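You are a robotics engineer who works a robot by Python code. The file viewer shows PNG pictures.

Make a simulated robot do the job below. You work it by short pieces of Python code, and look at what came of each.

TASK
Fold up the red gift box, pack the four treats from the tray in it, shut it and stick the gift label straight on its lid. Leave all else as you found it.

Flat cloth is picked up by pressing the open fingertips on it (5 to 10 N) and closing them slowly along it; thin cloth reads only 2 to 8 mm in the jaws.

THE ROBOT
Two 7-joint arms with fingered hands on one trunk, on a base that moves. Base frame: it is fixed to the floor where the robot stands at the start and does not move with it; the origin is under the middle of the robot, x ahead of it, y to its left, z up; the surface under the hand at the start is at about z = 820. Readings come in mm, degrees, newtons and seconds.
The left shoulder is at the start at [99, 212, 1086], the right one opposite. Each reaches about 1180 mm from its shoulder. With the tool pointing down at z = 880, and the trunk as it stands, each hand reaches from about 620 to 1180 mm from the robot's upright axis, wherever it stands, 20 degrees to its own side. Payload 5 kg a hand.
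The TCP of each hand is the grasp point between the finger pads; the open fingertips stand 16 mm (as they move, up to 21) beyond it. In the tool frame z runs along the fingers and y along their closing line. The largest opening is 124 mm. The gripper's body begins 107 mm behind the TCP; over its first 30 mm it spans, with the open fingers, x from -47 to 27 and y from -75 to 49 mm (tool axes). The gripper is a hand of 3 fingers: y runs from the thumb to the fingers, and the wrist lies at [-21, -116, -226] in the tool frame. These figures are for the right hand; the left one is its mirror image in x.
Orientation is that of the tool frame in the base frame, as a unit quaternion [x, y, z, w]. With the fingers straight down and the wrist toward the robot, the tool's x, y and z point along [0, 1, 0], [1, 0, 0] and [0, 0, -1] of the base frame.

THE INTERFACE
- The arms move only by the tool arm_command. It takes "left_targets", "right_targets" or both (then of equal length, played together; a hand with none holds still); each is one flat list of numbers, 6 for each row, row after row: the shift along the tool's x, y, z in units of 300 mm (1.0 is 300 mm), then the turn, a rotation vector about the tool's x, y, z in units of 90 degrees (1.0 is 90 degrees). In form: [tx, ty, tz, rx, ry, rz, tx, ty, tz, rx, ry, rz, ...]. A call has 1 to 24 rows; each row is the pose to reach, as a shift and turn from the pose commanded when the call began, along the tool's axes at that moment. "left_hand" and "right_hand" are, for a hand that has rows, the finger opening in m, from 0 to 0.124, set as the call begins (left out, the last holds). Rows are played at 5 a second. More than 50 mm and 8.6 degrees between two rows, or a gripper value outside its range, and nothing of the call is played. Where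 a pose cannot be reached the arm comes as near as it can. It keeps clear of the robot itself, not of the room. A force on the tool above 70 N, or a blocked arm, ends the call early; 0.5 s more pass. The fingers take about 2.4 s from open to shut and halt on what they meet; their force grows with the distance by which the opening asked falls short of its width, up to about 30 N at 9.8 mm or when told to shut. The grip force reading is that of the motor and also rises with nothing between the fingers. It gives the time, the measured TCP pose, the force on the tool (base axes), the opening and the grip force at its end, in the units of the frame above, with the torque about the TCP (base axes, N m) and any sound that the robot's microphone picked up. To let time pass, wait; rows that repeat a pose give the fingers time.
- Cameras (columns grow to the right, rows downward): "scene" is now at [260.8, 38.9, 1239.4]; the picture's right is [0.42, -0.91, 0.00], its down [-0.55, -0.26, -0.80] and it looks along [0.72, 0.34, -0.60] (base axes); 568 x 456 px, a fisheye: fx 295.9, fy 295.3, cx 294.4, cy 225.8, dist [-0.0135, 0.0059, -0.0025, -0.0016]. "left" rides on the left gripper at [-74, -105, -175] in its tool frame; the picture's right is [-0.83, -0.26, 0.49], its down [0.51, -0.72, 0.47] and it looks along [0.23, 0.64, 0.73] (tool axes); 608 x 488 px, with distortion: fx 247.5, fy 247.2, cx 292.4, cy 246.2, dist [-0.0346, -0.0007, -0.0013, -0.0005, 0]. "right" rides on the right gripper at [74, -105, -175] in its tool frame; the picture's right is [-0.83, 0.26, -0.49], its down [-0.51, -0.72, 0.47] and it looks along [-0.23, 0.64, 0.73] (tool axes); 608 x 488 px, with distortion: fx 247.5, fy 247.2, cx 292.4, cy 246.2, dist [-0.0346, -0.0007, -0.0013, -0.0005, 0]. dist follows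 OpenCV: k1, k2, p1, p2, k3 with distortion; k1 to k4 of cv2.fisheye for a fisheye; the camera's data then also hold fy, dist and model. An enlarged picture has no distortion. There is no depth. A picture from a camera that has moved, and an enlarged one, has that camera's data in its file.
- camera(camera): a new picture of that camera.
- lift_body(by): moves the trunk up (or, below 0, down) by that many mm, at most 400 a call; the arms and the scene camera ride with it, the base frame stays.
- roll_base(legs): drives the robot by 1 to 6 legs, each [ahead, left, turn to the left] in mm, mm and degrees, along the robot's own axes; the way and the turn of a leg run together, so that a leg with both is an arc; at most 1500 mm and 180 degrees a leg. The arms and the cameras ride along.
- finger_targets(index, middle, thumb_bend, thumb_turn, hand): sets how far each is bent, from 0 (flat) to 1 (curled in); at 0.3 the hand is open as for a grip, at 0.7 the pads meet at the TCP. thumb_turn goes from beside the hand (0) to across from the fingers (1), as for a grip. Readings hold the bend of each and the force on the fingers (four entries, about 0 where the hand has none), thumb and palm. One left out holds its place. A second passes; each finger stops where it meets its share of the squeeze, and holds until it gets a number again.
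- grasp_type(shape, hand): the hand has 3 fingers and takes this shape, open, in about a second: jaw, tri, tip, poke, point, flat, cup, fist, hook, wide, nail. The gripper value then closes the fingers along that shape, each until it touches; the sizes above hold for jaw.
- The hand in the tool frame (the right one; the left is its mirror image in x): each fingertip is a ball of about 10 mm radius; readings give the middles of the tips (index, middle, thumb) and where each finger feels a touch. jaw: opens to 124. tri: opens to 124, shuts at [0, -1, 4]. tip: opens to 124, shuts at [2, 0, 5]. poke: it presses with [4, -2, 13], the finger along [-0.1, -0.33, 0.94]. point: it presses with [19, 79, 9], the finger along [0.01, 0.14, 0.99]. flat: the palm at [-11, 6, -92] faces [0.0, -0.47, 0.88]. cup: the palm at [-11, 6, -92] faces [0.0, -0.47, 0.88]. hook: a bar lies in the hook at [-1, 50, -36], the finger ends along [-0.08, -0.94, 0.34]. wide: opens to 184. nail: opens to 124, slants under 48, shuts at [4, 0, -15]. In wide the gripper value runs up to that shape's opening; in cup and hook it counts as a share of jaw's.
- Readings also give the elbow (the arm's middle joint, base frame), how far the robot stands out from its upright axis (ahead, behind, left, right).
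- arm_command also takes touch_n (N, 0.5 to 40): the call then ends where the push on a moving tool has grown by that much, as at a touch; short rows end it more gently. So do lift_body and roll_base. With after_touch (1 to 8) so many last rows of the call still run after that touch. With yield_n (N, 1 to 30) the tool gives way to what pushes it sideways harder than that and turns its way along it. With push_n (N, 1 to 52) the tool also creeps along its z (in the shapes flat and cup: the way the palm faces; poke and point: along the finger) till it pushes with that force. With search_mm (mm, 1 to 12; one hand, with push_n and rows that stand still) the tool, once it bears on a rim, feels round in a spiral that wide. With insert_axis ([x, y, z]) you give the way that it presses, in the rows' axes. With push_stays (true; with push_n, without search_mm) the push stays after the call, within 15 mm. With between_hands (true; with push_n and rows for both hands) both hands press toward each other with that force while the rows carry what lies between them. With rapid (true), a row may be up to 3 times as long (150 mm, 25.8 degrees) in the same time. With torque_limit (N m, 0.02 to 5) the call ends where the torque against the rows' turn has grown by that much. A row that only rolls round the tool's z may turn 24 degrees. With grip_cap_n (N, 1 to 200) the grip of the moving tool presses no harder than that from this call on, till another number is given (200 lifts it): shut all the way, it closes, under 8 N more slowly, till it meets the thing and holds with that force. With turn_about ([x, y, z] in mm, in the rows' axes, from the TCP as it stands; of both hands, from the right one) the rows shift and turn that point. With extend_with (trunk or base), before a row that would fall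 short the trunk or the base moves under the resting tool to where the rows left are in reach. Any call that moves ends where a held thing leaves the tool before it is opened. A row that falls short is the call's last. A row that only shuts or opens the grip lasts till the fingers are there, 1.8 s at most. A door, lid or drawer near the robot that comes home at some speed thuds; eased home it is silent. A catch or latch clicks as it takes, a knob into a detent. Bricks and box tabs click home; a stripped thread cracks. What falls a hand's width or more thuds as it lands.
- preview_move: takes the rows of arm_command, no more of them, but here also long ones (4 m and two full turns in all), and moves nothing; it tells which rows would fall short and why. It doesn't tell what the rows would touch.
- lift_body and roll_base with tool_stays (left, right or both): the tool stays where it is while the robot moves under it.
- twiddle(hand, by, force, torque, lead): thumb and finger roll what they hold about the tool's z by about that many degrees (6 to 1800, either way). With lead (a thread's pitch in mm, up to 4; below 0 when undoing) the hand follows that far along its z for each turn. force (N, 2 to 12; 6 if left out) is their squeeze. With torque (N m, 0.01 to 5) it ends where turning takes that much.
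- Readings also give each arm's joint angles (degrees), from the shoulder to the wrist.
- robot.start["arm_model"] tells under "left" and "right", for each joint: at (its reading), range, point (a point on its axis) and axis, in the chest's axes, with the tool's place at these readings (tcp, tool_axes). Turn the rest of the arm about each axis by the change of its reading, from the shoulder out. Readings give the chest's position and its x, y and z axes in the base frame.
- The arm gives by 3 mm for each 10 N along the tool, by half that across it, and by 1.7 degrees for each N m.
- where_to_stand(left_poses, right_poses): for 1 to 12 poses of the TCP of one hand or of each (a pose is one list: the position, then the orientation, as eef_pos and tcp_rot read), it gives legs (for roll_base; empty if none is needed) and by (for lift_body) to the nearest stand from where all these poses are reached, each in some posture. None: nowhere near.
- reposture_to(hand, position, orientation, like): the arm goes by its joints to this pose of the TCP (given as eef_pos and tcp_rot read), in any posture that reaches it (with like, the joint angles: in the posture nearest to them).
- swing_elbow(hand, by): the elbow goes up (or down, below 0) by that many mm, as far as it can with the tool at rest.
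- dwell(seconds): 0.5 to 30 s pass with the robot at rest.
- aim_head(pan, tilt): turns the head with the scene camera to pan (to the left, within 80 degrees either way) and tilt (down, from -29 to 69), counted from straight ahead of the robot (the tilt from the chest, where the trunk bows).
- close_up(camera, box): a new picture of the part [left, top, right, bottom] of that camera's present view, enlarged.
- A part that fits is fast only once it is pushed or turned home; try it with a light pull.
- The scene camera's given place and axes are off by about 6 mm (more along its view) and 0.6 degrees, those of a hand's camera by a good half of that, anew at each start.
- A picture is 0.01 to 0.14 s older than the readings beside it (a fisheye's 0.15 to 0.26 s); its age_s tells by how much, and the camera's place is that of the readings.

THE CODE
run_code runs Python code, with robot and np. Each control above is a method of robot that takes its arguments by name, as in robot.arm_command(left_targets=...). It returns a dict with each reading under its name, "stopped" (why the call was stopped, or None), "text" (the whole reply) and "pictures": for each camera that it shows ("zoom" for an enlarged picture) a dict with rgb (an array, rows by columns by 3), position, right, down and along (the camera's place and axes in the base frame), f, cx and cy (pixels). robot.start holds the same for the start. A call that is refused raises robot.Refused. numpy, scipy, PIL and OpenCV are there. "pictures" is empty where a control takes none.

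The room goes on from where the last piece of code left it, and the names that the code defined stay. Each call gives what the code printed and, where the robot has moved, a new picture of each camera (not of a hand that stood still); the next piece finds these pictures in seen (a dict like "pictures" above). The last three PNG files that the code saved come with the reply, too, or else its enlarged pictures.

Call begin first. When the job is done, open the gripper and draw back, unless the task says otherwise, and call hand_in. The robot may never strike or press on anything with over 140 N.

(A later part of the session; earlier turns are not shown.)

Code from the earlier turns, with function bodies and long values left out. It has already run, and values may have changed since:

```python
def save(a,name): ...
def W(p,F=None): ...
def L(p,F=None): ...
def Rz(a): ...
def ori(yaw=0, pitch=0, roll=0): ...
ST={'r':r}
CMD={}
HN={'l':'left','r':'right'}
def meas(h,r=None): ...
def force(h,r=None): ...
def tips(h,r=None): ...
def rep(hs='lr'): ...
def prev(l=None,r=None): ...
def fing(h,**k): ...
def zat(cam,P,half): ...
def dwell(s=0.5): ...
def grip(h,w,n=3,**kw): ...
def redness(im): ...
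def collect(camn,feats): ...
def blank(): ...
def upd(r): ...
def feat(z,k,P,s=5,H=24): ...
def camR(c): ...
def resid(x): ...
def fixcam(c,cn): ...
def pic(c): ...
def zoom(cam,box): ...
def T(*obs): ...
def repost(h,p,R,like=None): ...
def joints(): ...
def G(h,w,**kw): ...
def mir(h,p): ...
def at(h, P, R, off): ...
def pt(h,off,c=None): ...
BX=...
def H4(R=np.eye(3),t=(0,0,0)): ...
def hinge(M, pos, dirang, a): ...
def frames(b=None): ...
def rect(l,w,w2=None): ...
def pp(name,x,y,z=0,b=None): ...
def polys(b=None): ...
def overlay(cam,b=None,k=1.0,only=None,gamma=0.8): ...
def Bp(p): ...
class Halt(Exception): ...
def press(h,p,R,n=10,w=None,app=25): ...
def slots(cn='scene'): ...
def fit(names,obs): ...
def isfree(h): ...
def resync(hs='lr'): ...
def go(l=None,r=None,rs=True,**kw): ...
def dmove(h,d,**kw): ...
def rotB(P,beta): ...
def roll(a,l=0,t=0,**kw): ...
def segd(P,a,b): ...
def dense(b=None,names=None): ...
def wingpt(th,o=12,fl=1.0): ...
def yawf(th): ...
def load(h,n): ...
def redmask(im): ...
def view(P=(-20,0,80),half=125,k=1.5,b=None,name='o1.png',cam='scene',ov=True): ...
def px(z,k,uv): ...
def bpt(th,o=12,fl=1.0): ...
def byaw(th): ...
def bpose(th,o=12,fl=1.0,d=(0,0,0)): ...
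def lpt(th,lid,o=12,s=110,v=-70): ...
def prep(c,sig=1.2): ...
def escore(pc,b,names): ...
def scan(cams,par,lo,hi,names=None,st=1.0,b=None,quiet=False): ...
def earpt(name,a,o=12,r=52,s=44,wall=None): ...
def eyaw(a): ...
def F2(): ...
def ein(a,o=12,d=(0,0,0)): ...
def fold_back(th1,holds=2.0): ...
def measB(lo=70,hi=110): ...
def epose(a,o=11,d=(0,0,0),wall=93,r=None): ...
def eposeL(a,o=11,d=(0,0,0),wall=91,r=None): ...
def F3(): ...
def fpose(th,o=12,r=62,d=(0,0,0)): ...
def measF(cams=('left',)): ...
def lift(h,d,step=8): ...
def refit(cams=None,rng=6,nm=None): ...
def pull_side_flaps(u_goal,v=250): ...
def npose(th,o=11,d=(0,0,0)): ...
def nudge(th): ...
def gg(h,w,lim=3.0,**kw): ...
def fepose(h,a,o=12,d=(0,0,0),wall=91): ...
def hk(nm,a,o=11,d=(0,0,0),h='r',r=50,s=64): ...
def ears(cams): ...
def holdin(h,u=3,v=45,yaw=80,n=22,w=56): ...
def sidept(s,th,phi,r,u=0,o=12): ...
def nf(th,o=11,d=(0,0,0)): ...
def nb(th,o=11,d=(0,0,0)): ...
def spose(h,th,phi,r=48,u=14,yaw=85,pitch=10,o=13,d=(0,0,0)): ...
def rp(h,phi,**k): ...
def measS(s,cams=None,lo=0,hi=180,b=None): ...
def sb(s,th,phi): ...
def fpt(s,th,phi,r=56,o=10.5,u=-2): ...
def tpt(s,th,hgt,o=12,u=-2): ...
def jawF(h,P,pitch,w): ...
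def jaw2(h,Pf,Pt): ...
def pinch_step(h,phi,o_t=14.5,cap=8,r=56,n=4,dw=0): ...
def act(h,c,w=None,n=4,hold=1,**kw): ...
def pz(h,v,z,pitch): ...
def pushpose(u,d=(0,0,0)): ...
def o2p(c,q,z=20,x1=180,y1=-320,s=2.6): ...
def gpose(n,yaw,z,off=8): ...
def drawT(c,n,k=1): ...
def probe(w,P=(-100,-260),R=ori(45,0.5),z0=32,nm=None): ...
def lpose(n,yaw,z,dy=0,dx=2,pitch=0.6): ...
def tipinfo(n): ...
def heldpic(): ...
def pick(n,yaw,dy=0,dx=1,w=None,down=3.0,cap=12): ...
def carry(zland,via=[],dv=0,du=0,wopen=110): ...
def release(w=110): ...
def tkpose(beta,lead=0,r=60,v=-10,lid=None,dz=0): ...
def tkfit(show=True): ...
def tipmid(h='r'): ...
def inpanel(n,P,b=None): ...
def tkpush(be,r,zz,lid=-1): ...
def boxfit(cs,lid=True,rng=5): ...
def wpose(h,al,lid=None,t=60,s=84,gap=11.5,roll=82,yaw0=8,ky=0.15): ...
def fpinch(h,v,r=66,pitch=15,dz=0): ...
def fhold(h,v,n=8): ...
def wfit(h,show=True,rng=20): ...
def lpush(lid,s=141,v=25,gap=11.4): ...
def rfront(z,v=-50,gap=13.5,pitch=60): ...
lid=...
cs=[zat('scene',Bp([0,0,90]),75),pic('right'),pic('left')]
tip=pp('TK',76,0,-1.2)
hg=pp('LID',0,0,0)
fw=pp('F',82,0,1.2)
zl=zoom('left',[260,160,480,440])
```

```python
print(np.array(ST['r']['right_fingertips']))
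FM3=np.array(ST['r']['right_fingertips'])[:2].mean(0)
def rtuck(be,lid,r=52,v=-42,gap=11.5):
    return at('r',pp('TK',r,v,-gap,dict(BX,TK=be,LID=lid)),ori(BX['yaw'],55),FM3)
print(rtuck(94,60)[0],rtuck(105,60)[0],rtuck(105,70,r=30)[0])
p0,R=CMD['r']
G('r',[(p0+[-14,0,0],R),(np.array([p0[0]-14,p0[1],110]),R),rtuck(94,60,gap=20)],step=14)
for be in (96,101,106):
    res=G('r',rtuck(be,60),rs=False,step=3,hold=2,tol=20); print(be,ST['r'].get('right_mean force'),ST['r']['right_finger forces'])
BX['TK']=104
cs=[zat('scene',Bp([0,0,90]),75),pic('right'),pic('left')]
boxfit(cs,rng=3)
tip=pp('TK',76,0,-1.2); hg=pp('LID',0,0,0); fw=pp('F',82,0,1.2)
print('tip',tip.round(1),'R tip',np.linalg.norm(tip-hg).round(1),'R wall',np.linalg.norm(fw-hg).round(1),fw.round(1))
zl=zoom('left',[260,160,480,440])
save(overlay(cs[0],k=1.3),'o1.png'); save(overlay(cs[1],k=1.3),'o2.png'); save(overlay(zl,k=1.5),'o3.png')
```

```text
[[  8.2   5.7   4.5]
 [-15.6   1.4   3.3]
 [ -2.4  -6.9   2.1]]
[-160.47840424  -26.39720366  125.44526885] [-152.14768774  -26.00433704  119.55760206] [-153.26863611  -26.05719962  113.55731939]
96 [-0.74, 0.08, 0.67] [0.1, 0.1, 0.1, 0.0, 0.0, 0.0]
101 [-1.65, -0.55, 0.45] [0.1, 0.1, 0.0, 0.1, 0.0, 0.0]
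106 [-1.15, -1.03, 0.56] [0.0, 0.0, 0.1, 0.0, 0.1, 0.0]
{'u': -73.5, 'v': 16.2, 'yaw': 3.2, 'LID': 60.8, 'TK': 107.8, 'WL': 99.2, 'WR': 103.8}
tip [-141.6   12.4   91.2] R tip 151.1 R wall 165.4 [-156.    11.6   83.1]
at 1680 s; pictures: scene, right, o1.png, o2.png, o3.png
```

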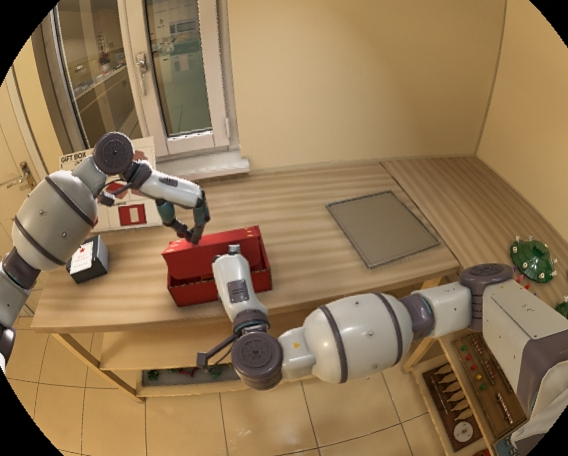

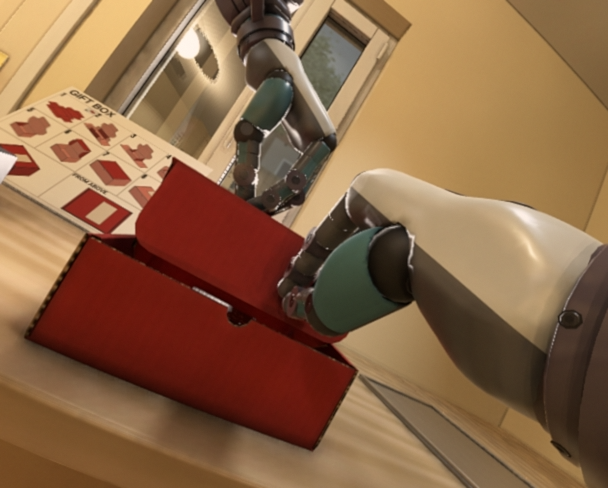

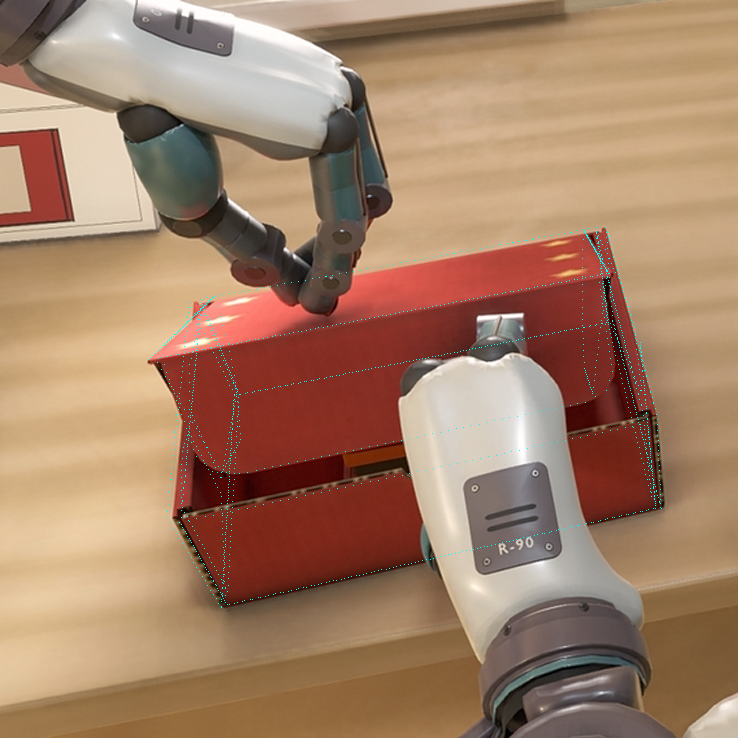

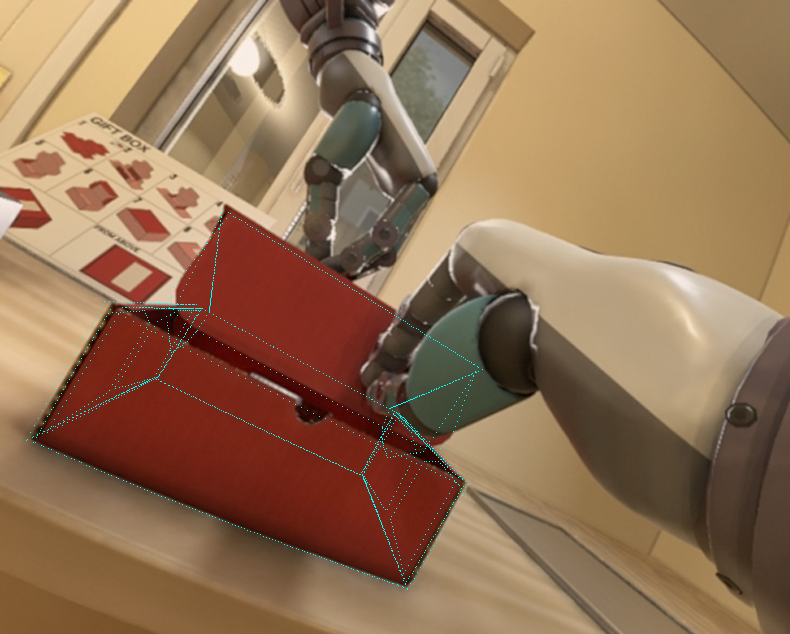

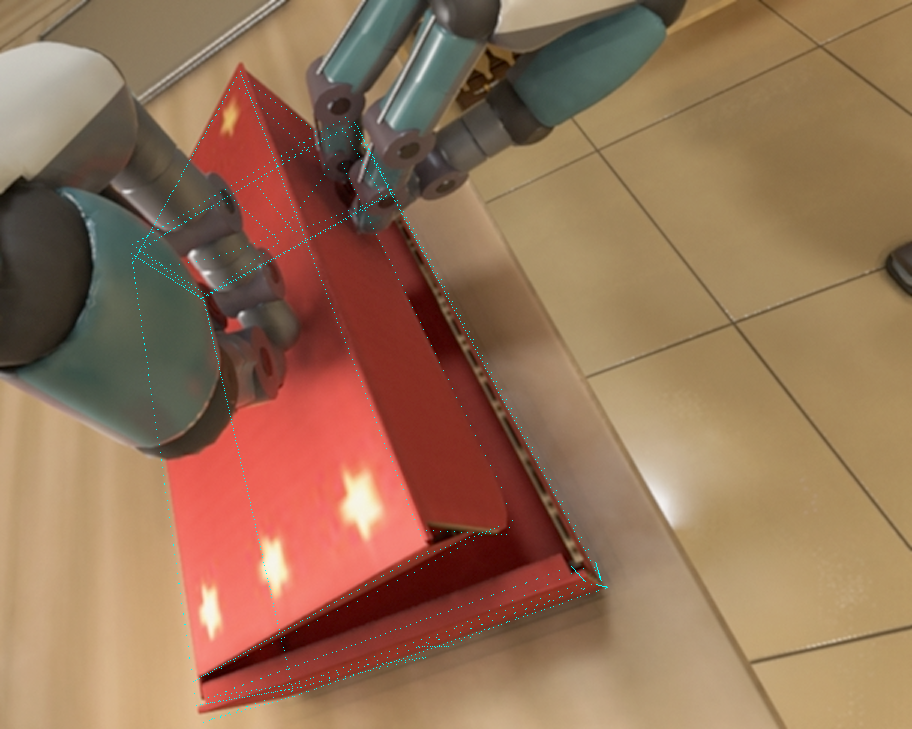

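```python
for lid,r,be in ((64,46,105),(69,36,103)):
    res=go(l=lpush(lid,s=139,v=28),r=rtuck(be,lid,r=r),rs=False,step=3,hold=2,tol=20); print(lid,ST['r'].get('left_mean force'),ST['r'].get('right_mean force'))
BX['LID']=69
zl=zoom('left',[260,160,480,440]); a=zl['rgb']
dmove('r',[-25,0,6],step=5,tol=20); dwell(0.5); print(ST['r']['left_mean force'])
BX['TK']=98
cs=[zat('scene',Bp([0,0,90]),75),pic('right'),pic('left')]
boxfit(cs,rng=3)
zl=zoom('left',[260,160,480,440])
save(overlay(cs[0],k=1.3,only=['none']),'o1.png'); save(np.hstack([a,zl['rgb']]),'o3.png')
```

```text
64 [1.92, 0.36, 1.33] [-1.87, -0.18, -0.42]
69 [1.36, 1.09, 1.62] [-2.14, -0.48, -0.71]
[0.08, 0.41, 0.62]
{'u': -73.8, 'v': 16.0, 'yaw': 3.2, 'LID': 70.2, 'TK': 94.5, 'WL': 99.2, 'WR': 103.8}
at 1689 s; pictures: scene, right, left, o1.png, o3.png
```

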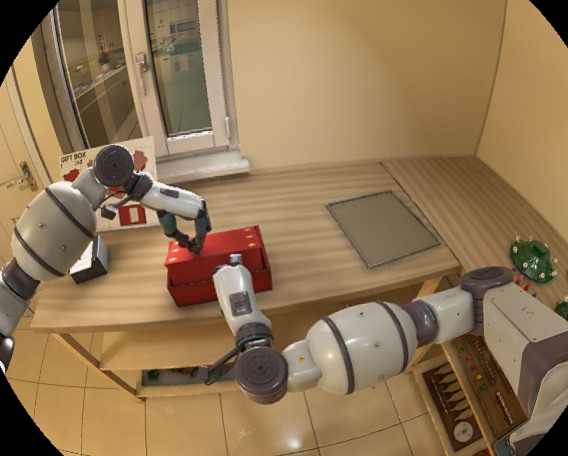

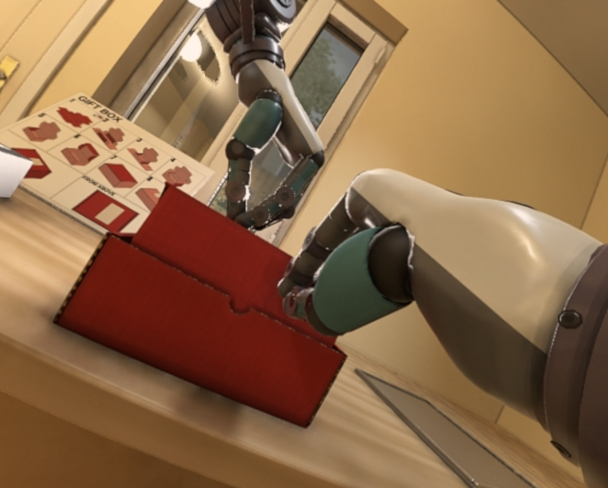

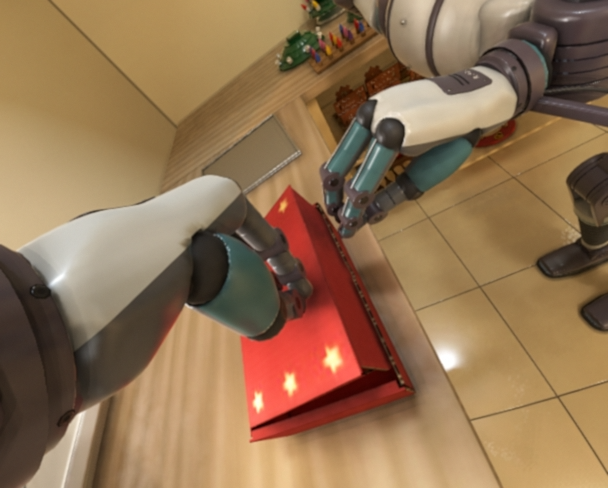

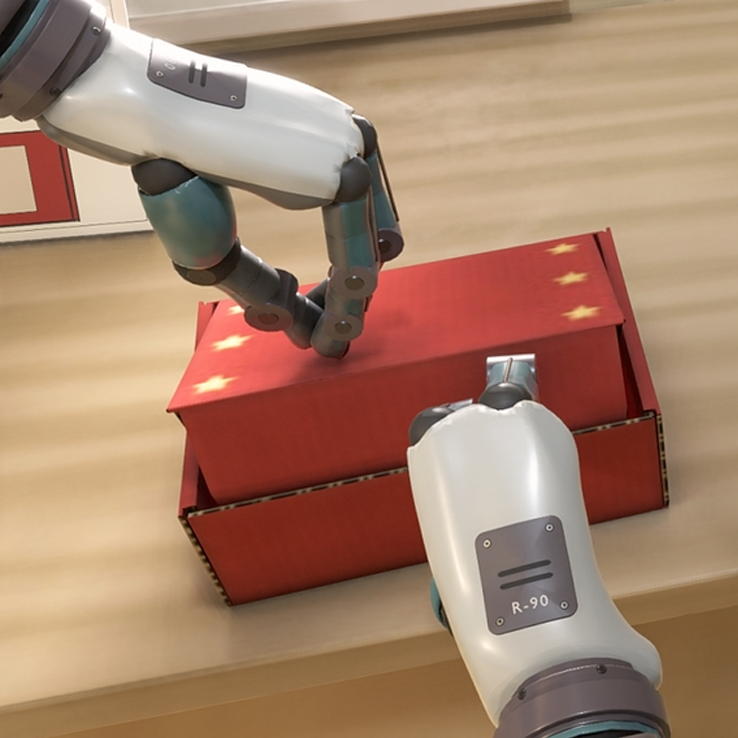

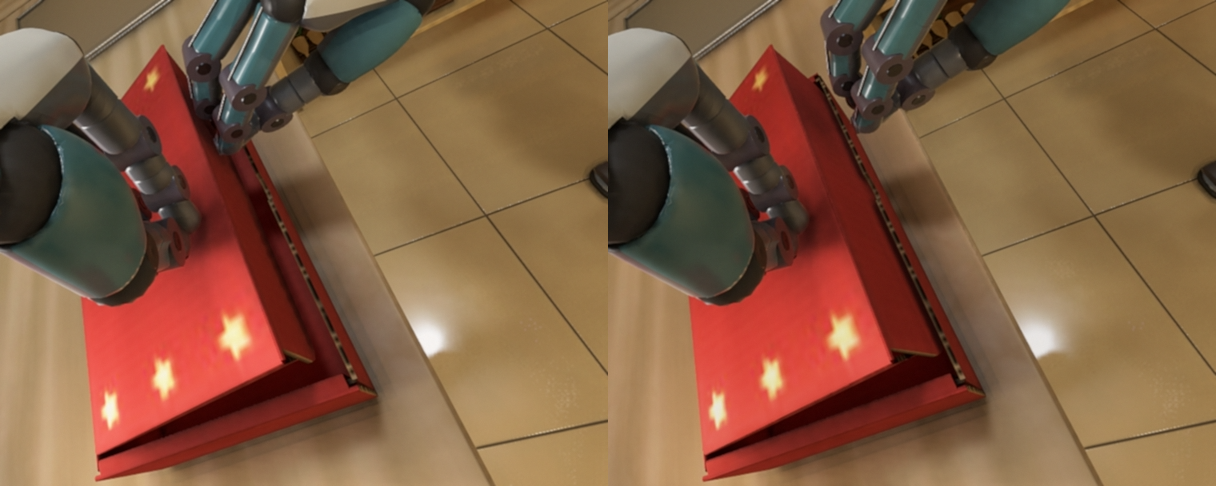

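```python
G('r',(np.array([-235,-70,130.]),ori(10,50)),step=20)
def snd(res):
    s=[l for l in res['text'].split('\n') if 'sound' in l.lower() or 'click' in l.lower() or 'heard' in l.lower()]
    return s
for lid in (78,84,88,90.5,92.5):
    res=G('l',lpush(lid,s=139,v=20),rs=False,step=4,hold=2,tol=20); print(lid,ST['r'].get('left_mean force'),meas('l')[0].round(1),snd(res))
    if np.linalg.norm(force('l'))>12: break
BX['LID']=lid; BX['TK']=92
z=view(P=Bp([0,0,70]),half=70,k=1.4,ov=False); zl=zoom('left',[240,180,460,460]); save(zl['rgb'],'o2.png')
```

```text
78 [0.15, 0.38, 0.86] [-117.9   43.5  134.7] []
84 [0.54, -0.38, 1.29] [-122.2   43.3  119.8] []
88 [-0.23, 0.11, 0.65] [-122.8   43.1  111.4] []
90.5 [-0.35, -0.39, 0.88] [-124.8   41.7  103.2] []
92.5 [-0.7, -0.39, 0.47] [-125.5   42.7  100.2] []
at 1698 s; pictures: scene, right, left, o1.png, o2.png
```

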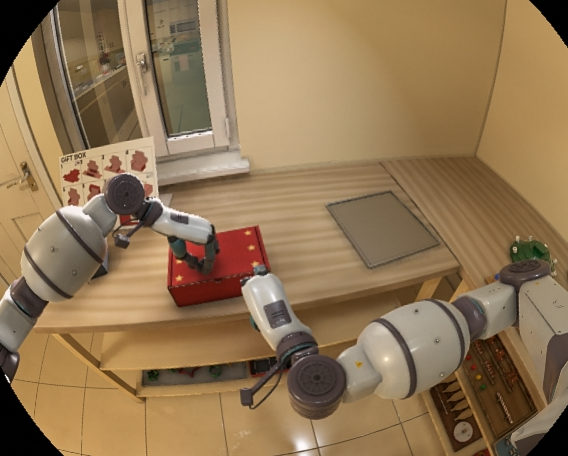

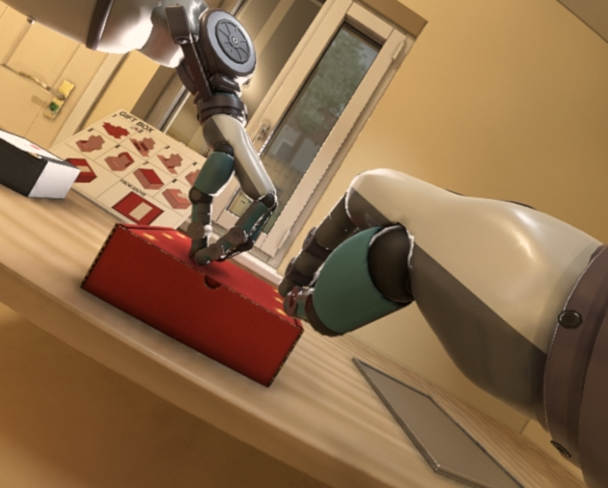

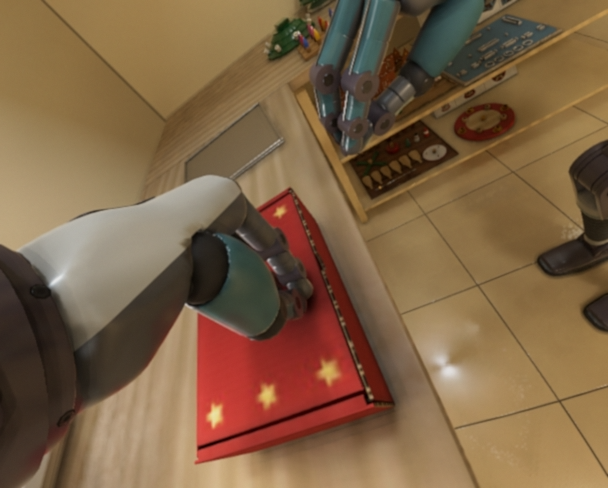

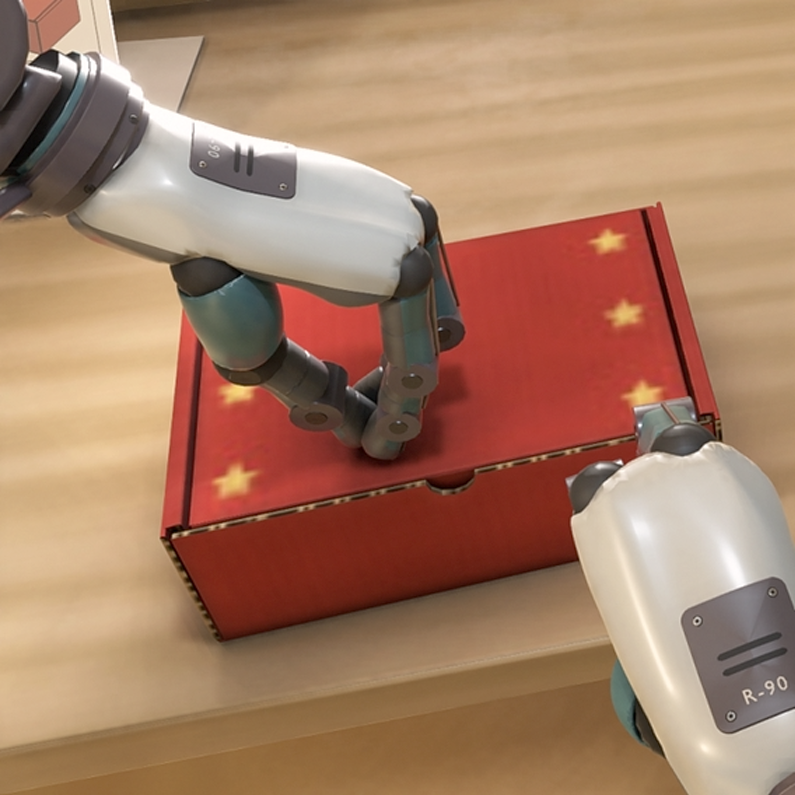

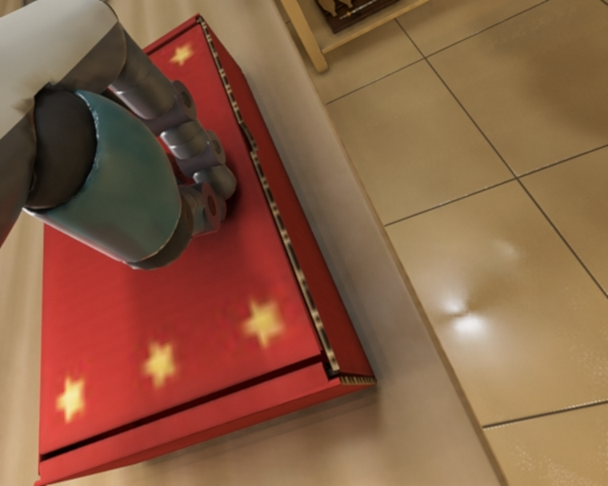

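```python
print([k for k in ST['r'] if k not in ('text','pictures')])
for i in range(6):
    res=dmove('l',[0,0,-1.5],step=1.5,hold=3,tol=20); f=ST['r']['left_mean force']; print(f,meas('l')[0].round(1),snd(res),res['text'].split('\n')[-1][:120])
    if f[2]>4: break
dwell(4); print(ST['r']['left_mean force'])
z=view(P=Bp([0,0,70]),half=70,k=1.4,ov=False); zr=zoom('right',[60,190,320,400]); save(zr['rgb'],'o2.png')
```

```text
['stopped', 'time', 'left_eef_pos', 'left_tcp_rot', 'left_ft_force', 'left_mean force', 'left_wrist_torque', 'left_gripper_width', 'left_gripper_force', 'left_shape', 'left_bend', 'left_finger forces', 'left_fingertips', 'left_joint angles', 'left_elbow', 'right_eef_pos', 'right_tcp_rot', 'right_ft_force', 'right_mean force', 'right_wrist_torque', 'right_gripper_width', 'right_gripper_force', 'right_shape', 'right_bend', 'right_finger forces', 'right_fingertips', 'right_joint angles', 'right_elbow', "left joints allow a turn about the tool's z of", 'trunk travel left (down, up)', 'robot x, y, heading', 'stands out', 'chest position', 'chest axes', 'head pan, tilt']
[0.04, -0.02, 0.61] [-124.9   43.5   98.4] [] head pan, tilt: [-12.1, 41.9]
[0.43, -0.03, 0.84] [-125.    43.4   96.2] [] head pan, tilt: [-12.1, 41.9]
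[0.04, 0.18, 1.01] [-125.3   42.8   96.2] [] head pan, tilt: [-12.1, 41.9]
[0.08, 0.33, 4.62] [-125.4   42.7   96.1] [] head pan, tilt: [-12.1, 41.9]
[0.22, 0.36, 4.09]
at 1709 s; pictures: scene, left, o1.png, o2.png
```

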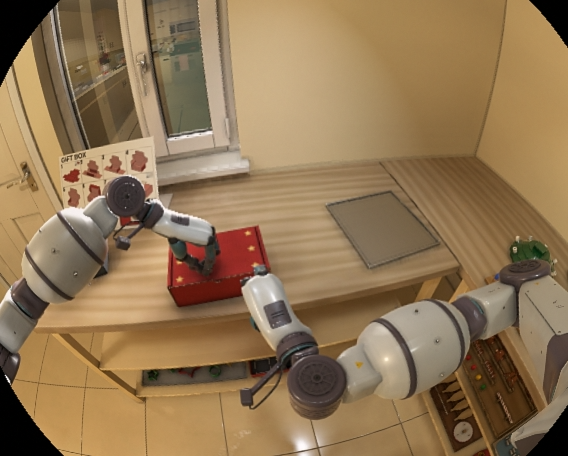

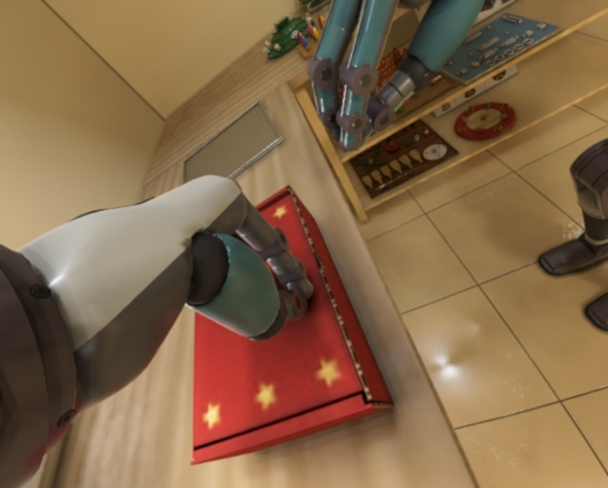

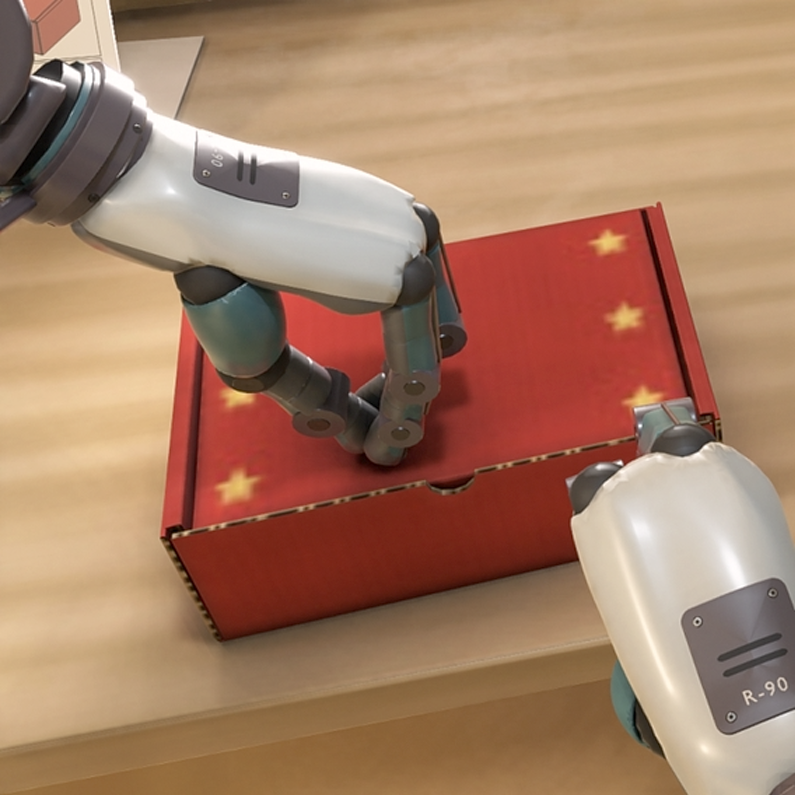

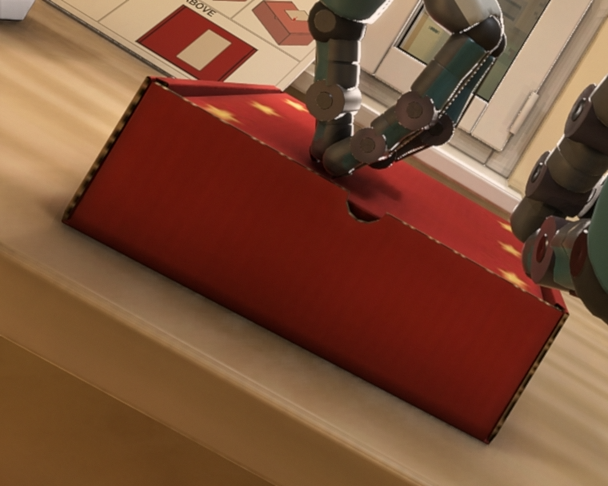

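```python
for i in range(4):
    res=dmove('l',[0,0,5],step=2.5,hold=3,tol=20); print(ST['r']['left_mean force'],meas('l')[0].round(1),snd(res))
dwell(2)
z=view(P=Bp([0,0,70]),half=70,k=1.4,ov=False); zr=zoom('right',[60,190,320,400]); save(zr['rgb'],'o2.png')
```

```text
[-0.09, 0.56, 0.5] [-127.    43.4   98.7] []
[-0.05, 0.19, 0.21] [-125.3   43.2  103.8] []
[-0.02, -0.04, 0.62] [-126.    43.1  109.9] []
[-0.05, -0.04, 0.79] [-125.4   43.9  114.3] []
at 1718 s; pictures: scene, left, o1.png, o2.png
```

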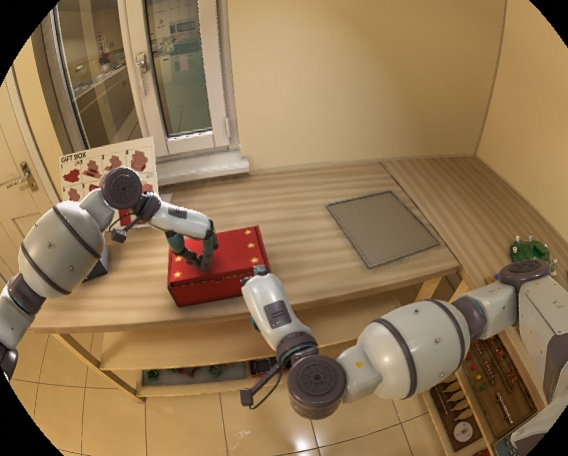

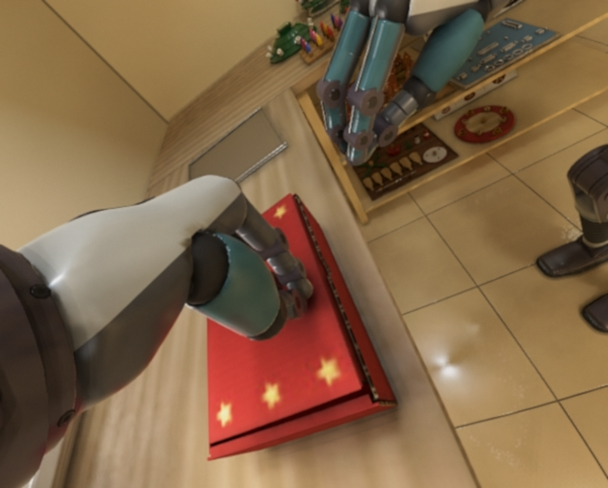

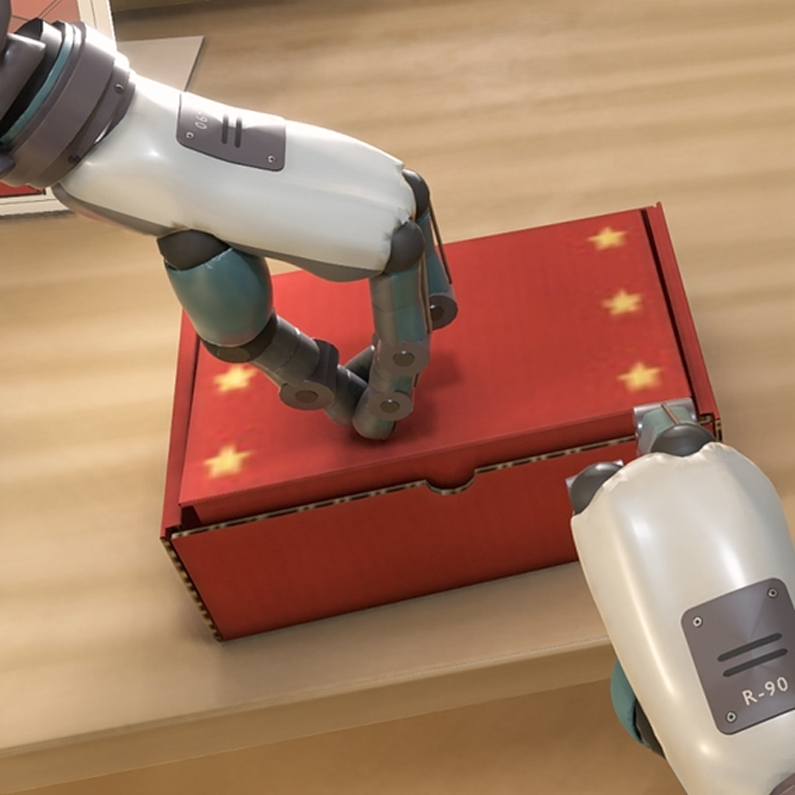

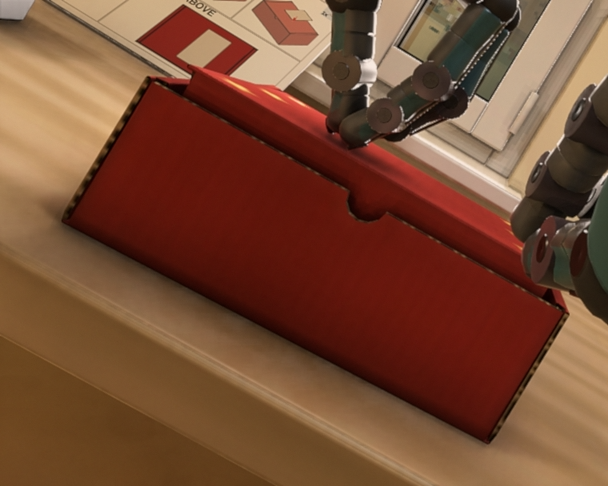

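```python
for lid in (80,72,64):
    res=G('l',lpush(lid,s=139,v=20),rs=False,step=5,hold=2,tol=20); print(lid,ST['r'].get('left_mean force'))
G('l',(CMD['l'][0]+[25,0,25],CMD['l'][1])); dwell(1)
BX['LID']=72; BX['TK']=94
cs=[zat('scene',Bp([0,0,90]),75),pic('right'),pic('left')]
boxfit(cs,rng=2); boxfit(cs,rng=1)
print(pp('TK',76,0,-1.2).round(1))
save(overlay(cs[0],k=1.3),'o1.png'); save(overlay(cs[1],k=1.3),'o2.png')
```

```text
80 [0.27, -0.15, 0.08]
72 [0.27, 0.42, -0.04]
64 [-0.11, 0.21, -0.43]
{'u': -71.2, 'v': 14.8, 'yaw': 3.3, 'LID': 65.5, 'TK': 94.0, 'WL': 99.2, 'WR': 103.8}
{'u': -71.2, 'v': 14.8, 'yaw': 3.3, 'LID': 65.5, 'TK': 94.0, 'WL': 99.2, 'WR': 103.8}
[-156.8    9.8   84. ]
at 1726 s; pictures: scene, left, o1.png, o2.png
```

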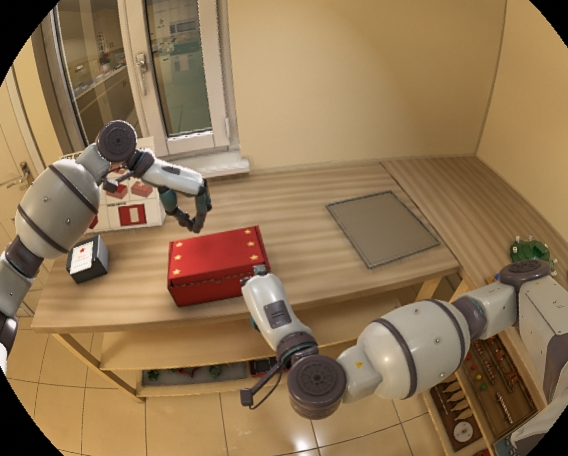

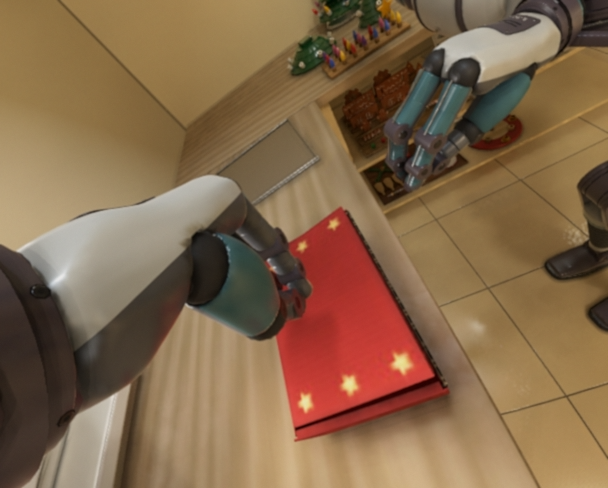

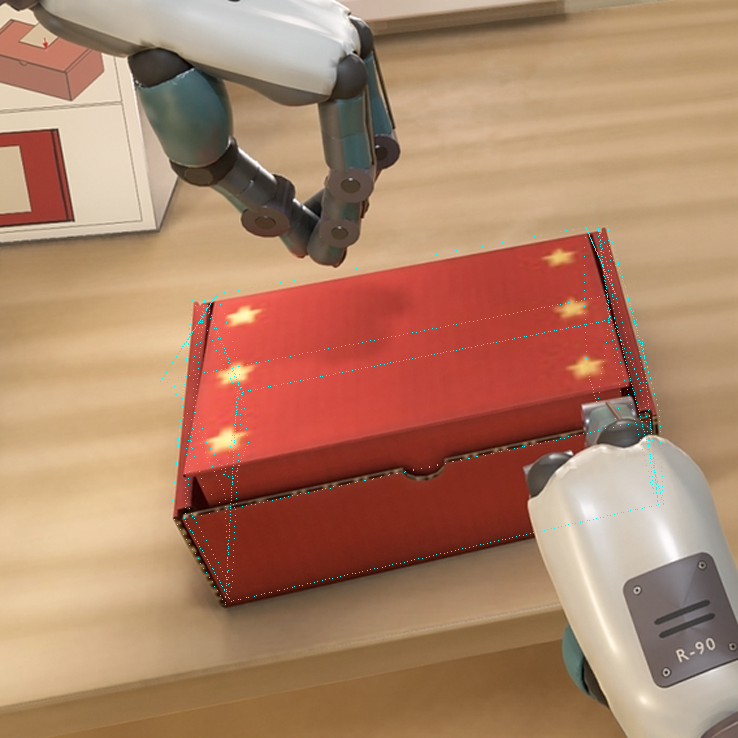

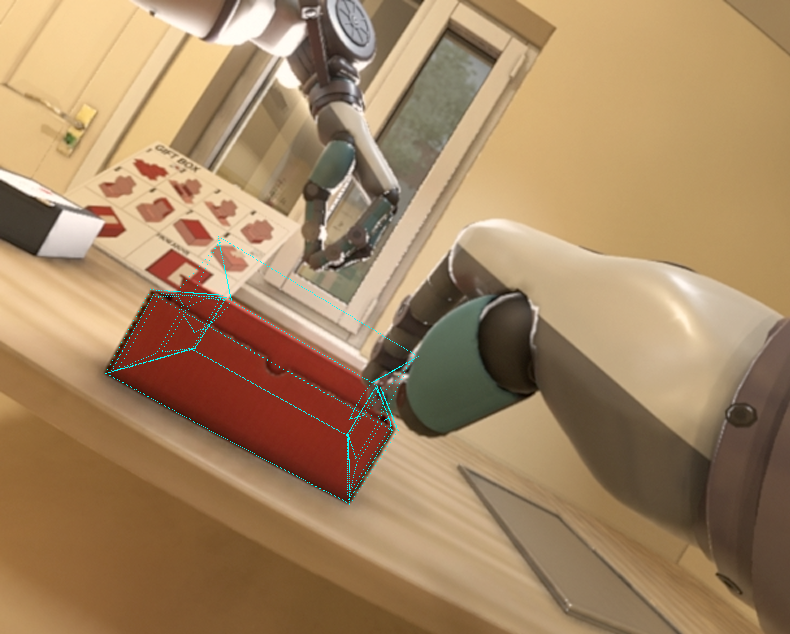

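```python
BX['LID']=83.5; BX['TK']=92
cs=[zat('scene',Bp([0,0,70]),75),pic('right'),pic('left')]
scan(cs,'LID',78,90,names=['LID'],st=0.5)
def lstop(v=5,gap=12,dz=0):
    R=ori(BX['yaw']-72,0.5,-10); return at('l',pp('B',60,v,-gap)+[0,0,dz],R,np.array([8,6,4.5]))
lw=[lstop(gap=30,dz=90),lstop(gap=26),]
print(prev(l=lw))
G('l',lw,step=20); dwell(0.5); rep('l')
res=G('l',lstop(gap=13),rs=False,step=2,hold=2); print(ST['r']['left_mean force'],[inpanel('B',t).round(1) for t in tips('l')])
grip('r',60,n=6); dwell(0.5); TH=np.array(ST['r']['right_fingertips'][2]); print(TH)
def rthumb(be,lid,r=9,v=0,gap=11.2,pitch=70):
    return at('r',pp('TK',r,v,-gap,dict(BX,TK=be,LID=lid)),ori(BX['yaw'],pitch),TH)
G('r',[rthumb(92,BX['LID'],gap=50),rthumb(92,BX['LID'],gap=22)],step=15); rep('r')
view(P=Bp([0,0,70]),half=80,k=1.3); save(overlay(pic('right'),k=1.3),'o2.png')
```

```text
LID 83.4 score 0.257 median 0.218
every row is in reach
left fingertips at the last pose, as now bent (base frame): [[887.0, 104.0, 881.0], [904.0, 122.0, 877.0], [891.0, 118.0, 882.0]]
l t 1732.2 p [39.6 34.2 63.4] ypr [-68.5   0.5 -10.4] F [0.3 0.  0. ] w 0.1 ff [0.1, 0.1, 0.1, 0.0, 0.1, 0.1] tips [[32.2, 25.9, 61.8], [52.8, 39.0, 57.7], [38.9, 38.5, 62.2]]
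[0.26, 0.3, -0.09] [array([ 60.2,   5.3, -10. ]), array([ 56.9,  17.2, -31.5]), array([ 60.9,  17.5, -17.4])]
[  0.1 -41.3   3.4]
r t 1739.2 p [-153.1   11.2  141.9] ypr [ 3.2 69.6  0.4] F [0.4 0.1 0.3] w 56.9 ff [0.1, 0.1, 0.2, 0.0, 0.0, 0.0] tips [[-135.6, 21.7, 177.2], [-132.9, -3.8, 177.3], [-164.3, 10.7, 102.0]]
at 1739 s; pictures: scene, right, left, o1.png, o2.png
```

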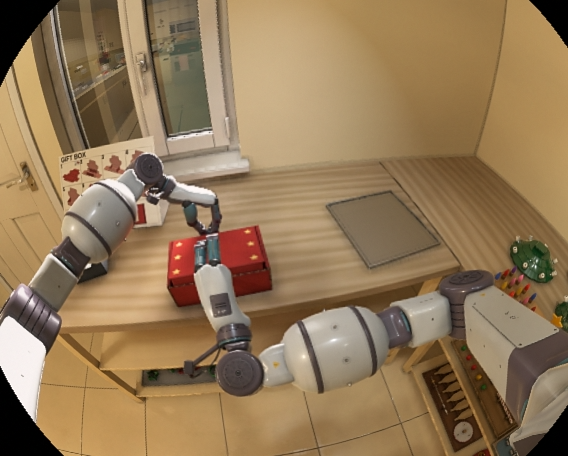

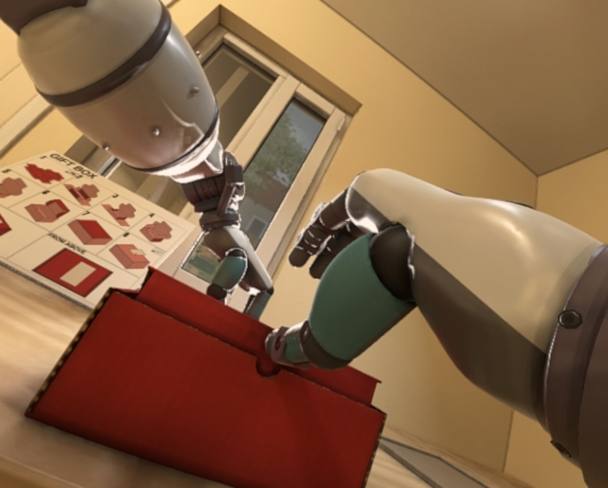

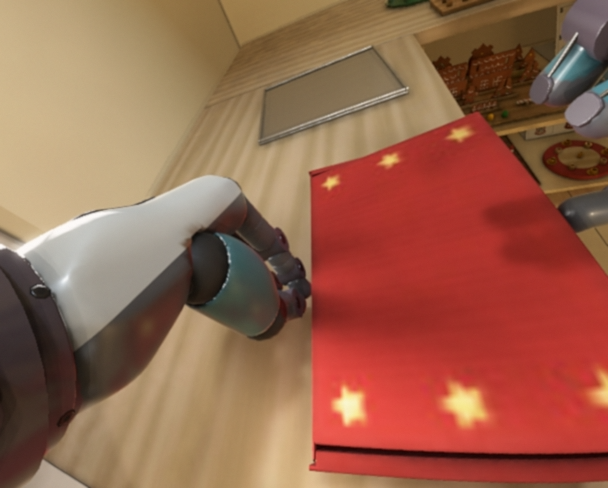

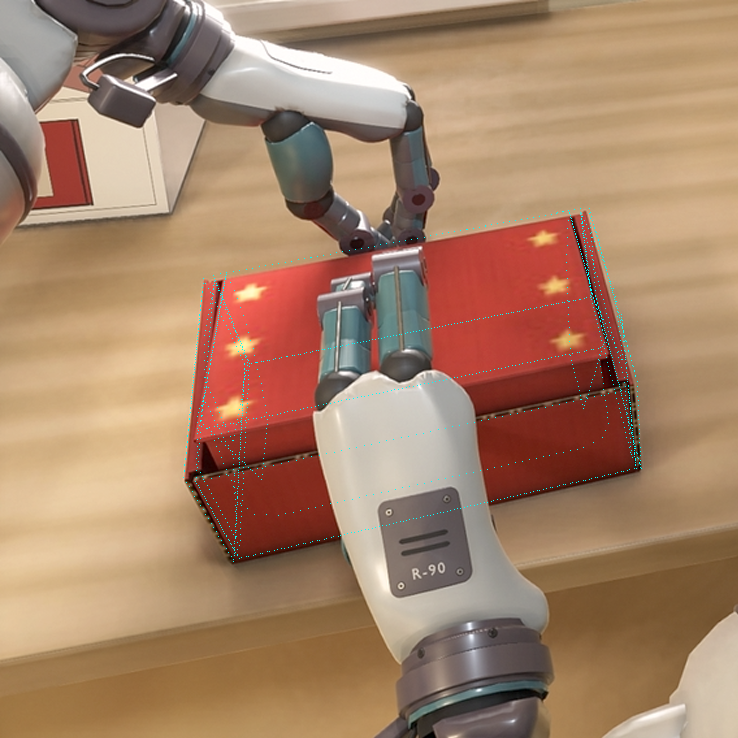

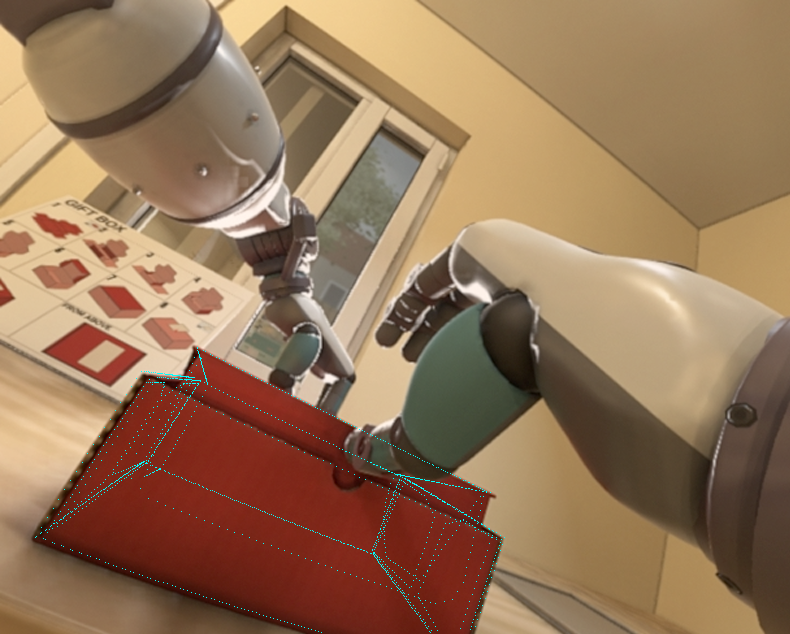

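```python
gap=13.; lid=BX['LID']
def radial(lid):
    f=np.array(ST['r']['right_mean force']); fl=Rz(-TFY)@f if False else None
    return fl
def mforce(h):
    f=np.array(ST['r'][HN[h]+'_mean force']); return L(W(np.zeros(3))+f)
for i in range(9):
    G('r',rthumb(92,lid,r=10,gap=gap),rs=False,step=2,hold=3,tol=20); f=mforce('r'); print(round(gap,1),f.round(1),mforce('l').round(1),ST['r']['right_finger forces'][4])
    if -f[0]>3.6: break
    gap-=1.5
n=0
for lid in np.arange(lid-3,64,-3):
    G('r',rthumb(93,lid,r=10,gap=gap),rs=False,step=4,hold=2,tol=20); f=mforce('r'); a=np.radians(lid-2.25); fr=f@np.array([-np.sin(a),0,np.cos(a)]); ft=f@np.array([np.cos(a),0,np.sin(a)])
    print(round(lid,1),round(gap,1),'radial',fr.round(1),'tang',ft.round(1))
    gap+=np.clip((fr-4.2)*0.5,-1.2,1.5)
    if fr>10: break
BX['LID']=lid
view(P=Bp([0,0,70]),half=80,k=1.3); save(overlay(pic('right'),k=1.3),'o2.png')
```

```text
13.0 [-1.5  0.   0.6] [-0.4  0.1 -0.1] 1.8
11.5 [-2.2 -0.2  0.3] [ 0.4 -0.1  0.1] 1.7
10.0 [-2.8 -0.7  0.3] [ 1.6 -0.   0.1] 3.1
8.5 [-4.2 -0.6  0.4] [ 2.6  0.3 -0.1] 3.9
80.4 8.5 radial 3.8 tang -0.2
77.4 8.3 radial 3.6 tang -0.5
74.4 8.0 radial 3.5 tang -0.1
71.4 7.7 radial 3.6 tang -0.2
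68.4 7.4 radial 4.2 tang -0.8
65.4 7.4 radial 3.4 tang -0.6
at 1751 s; pictures: scene, right, o1.png, o2.png
```

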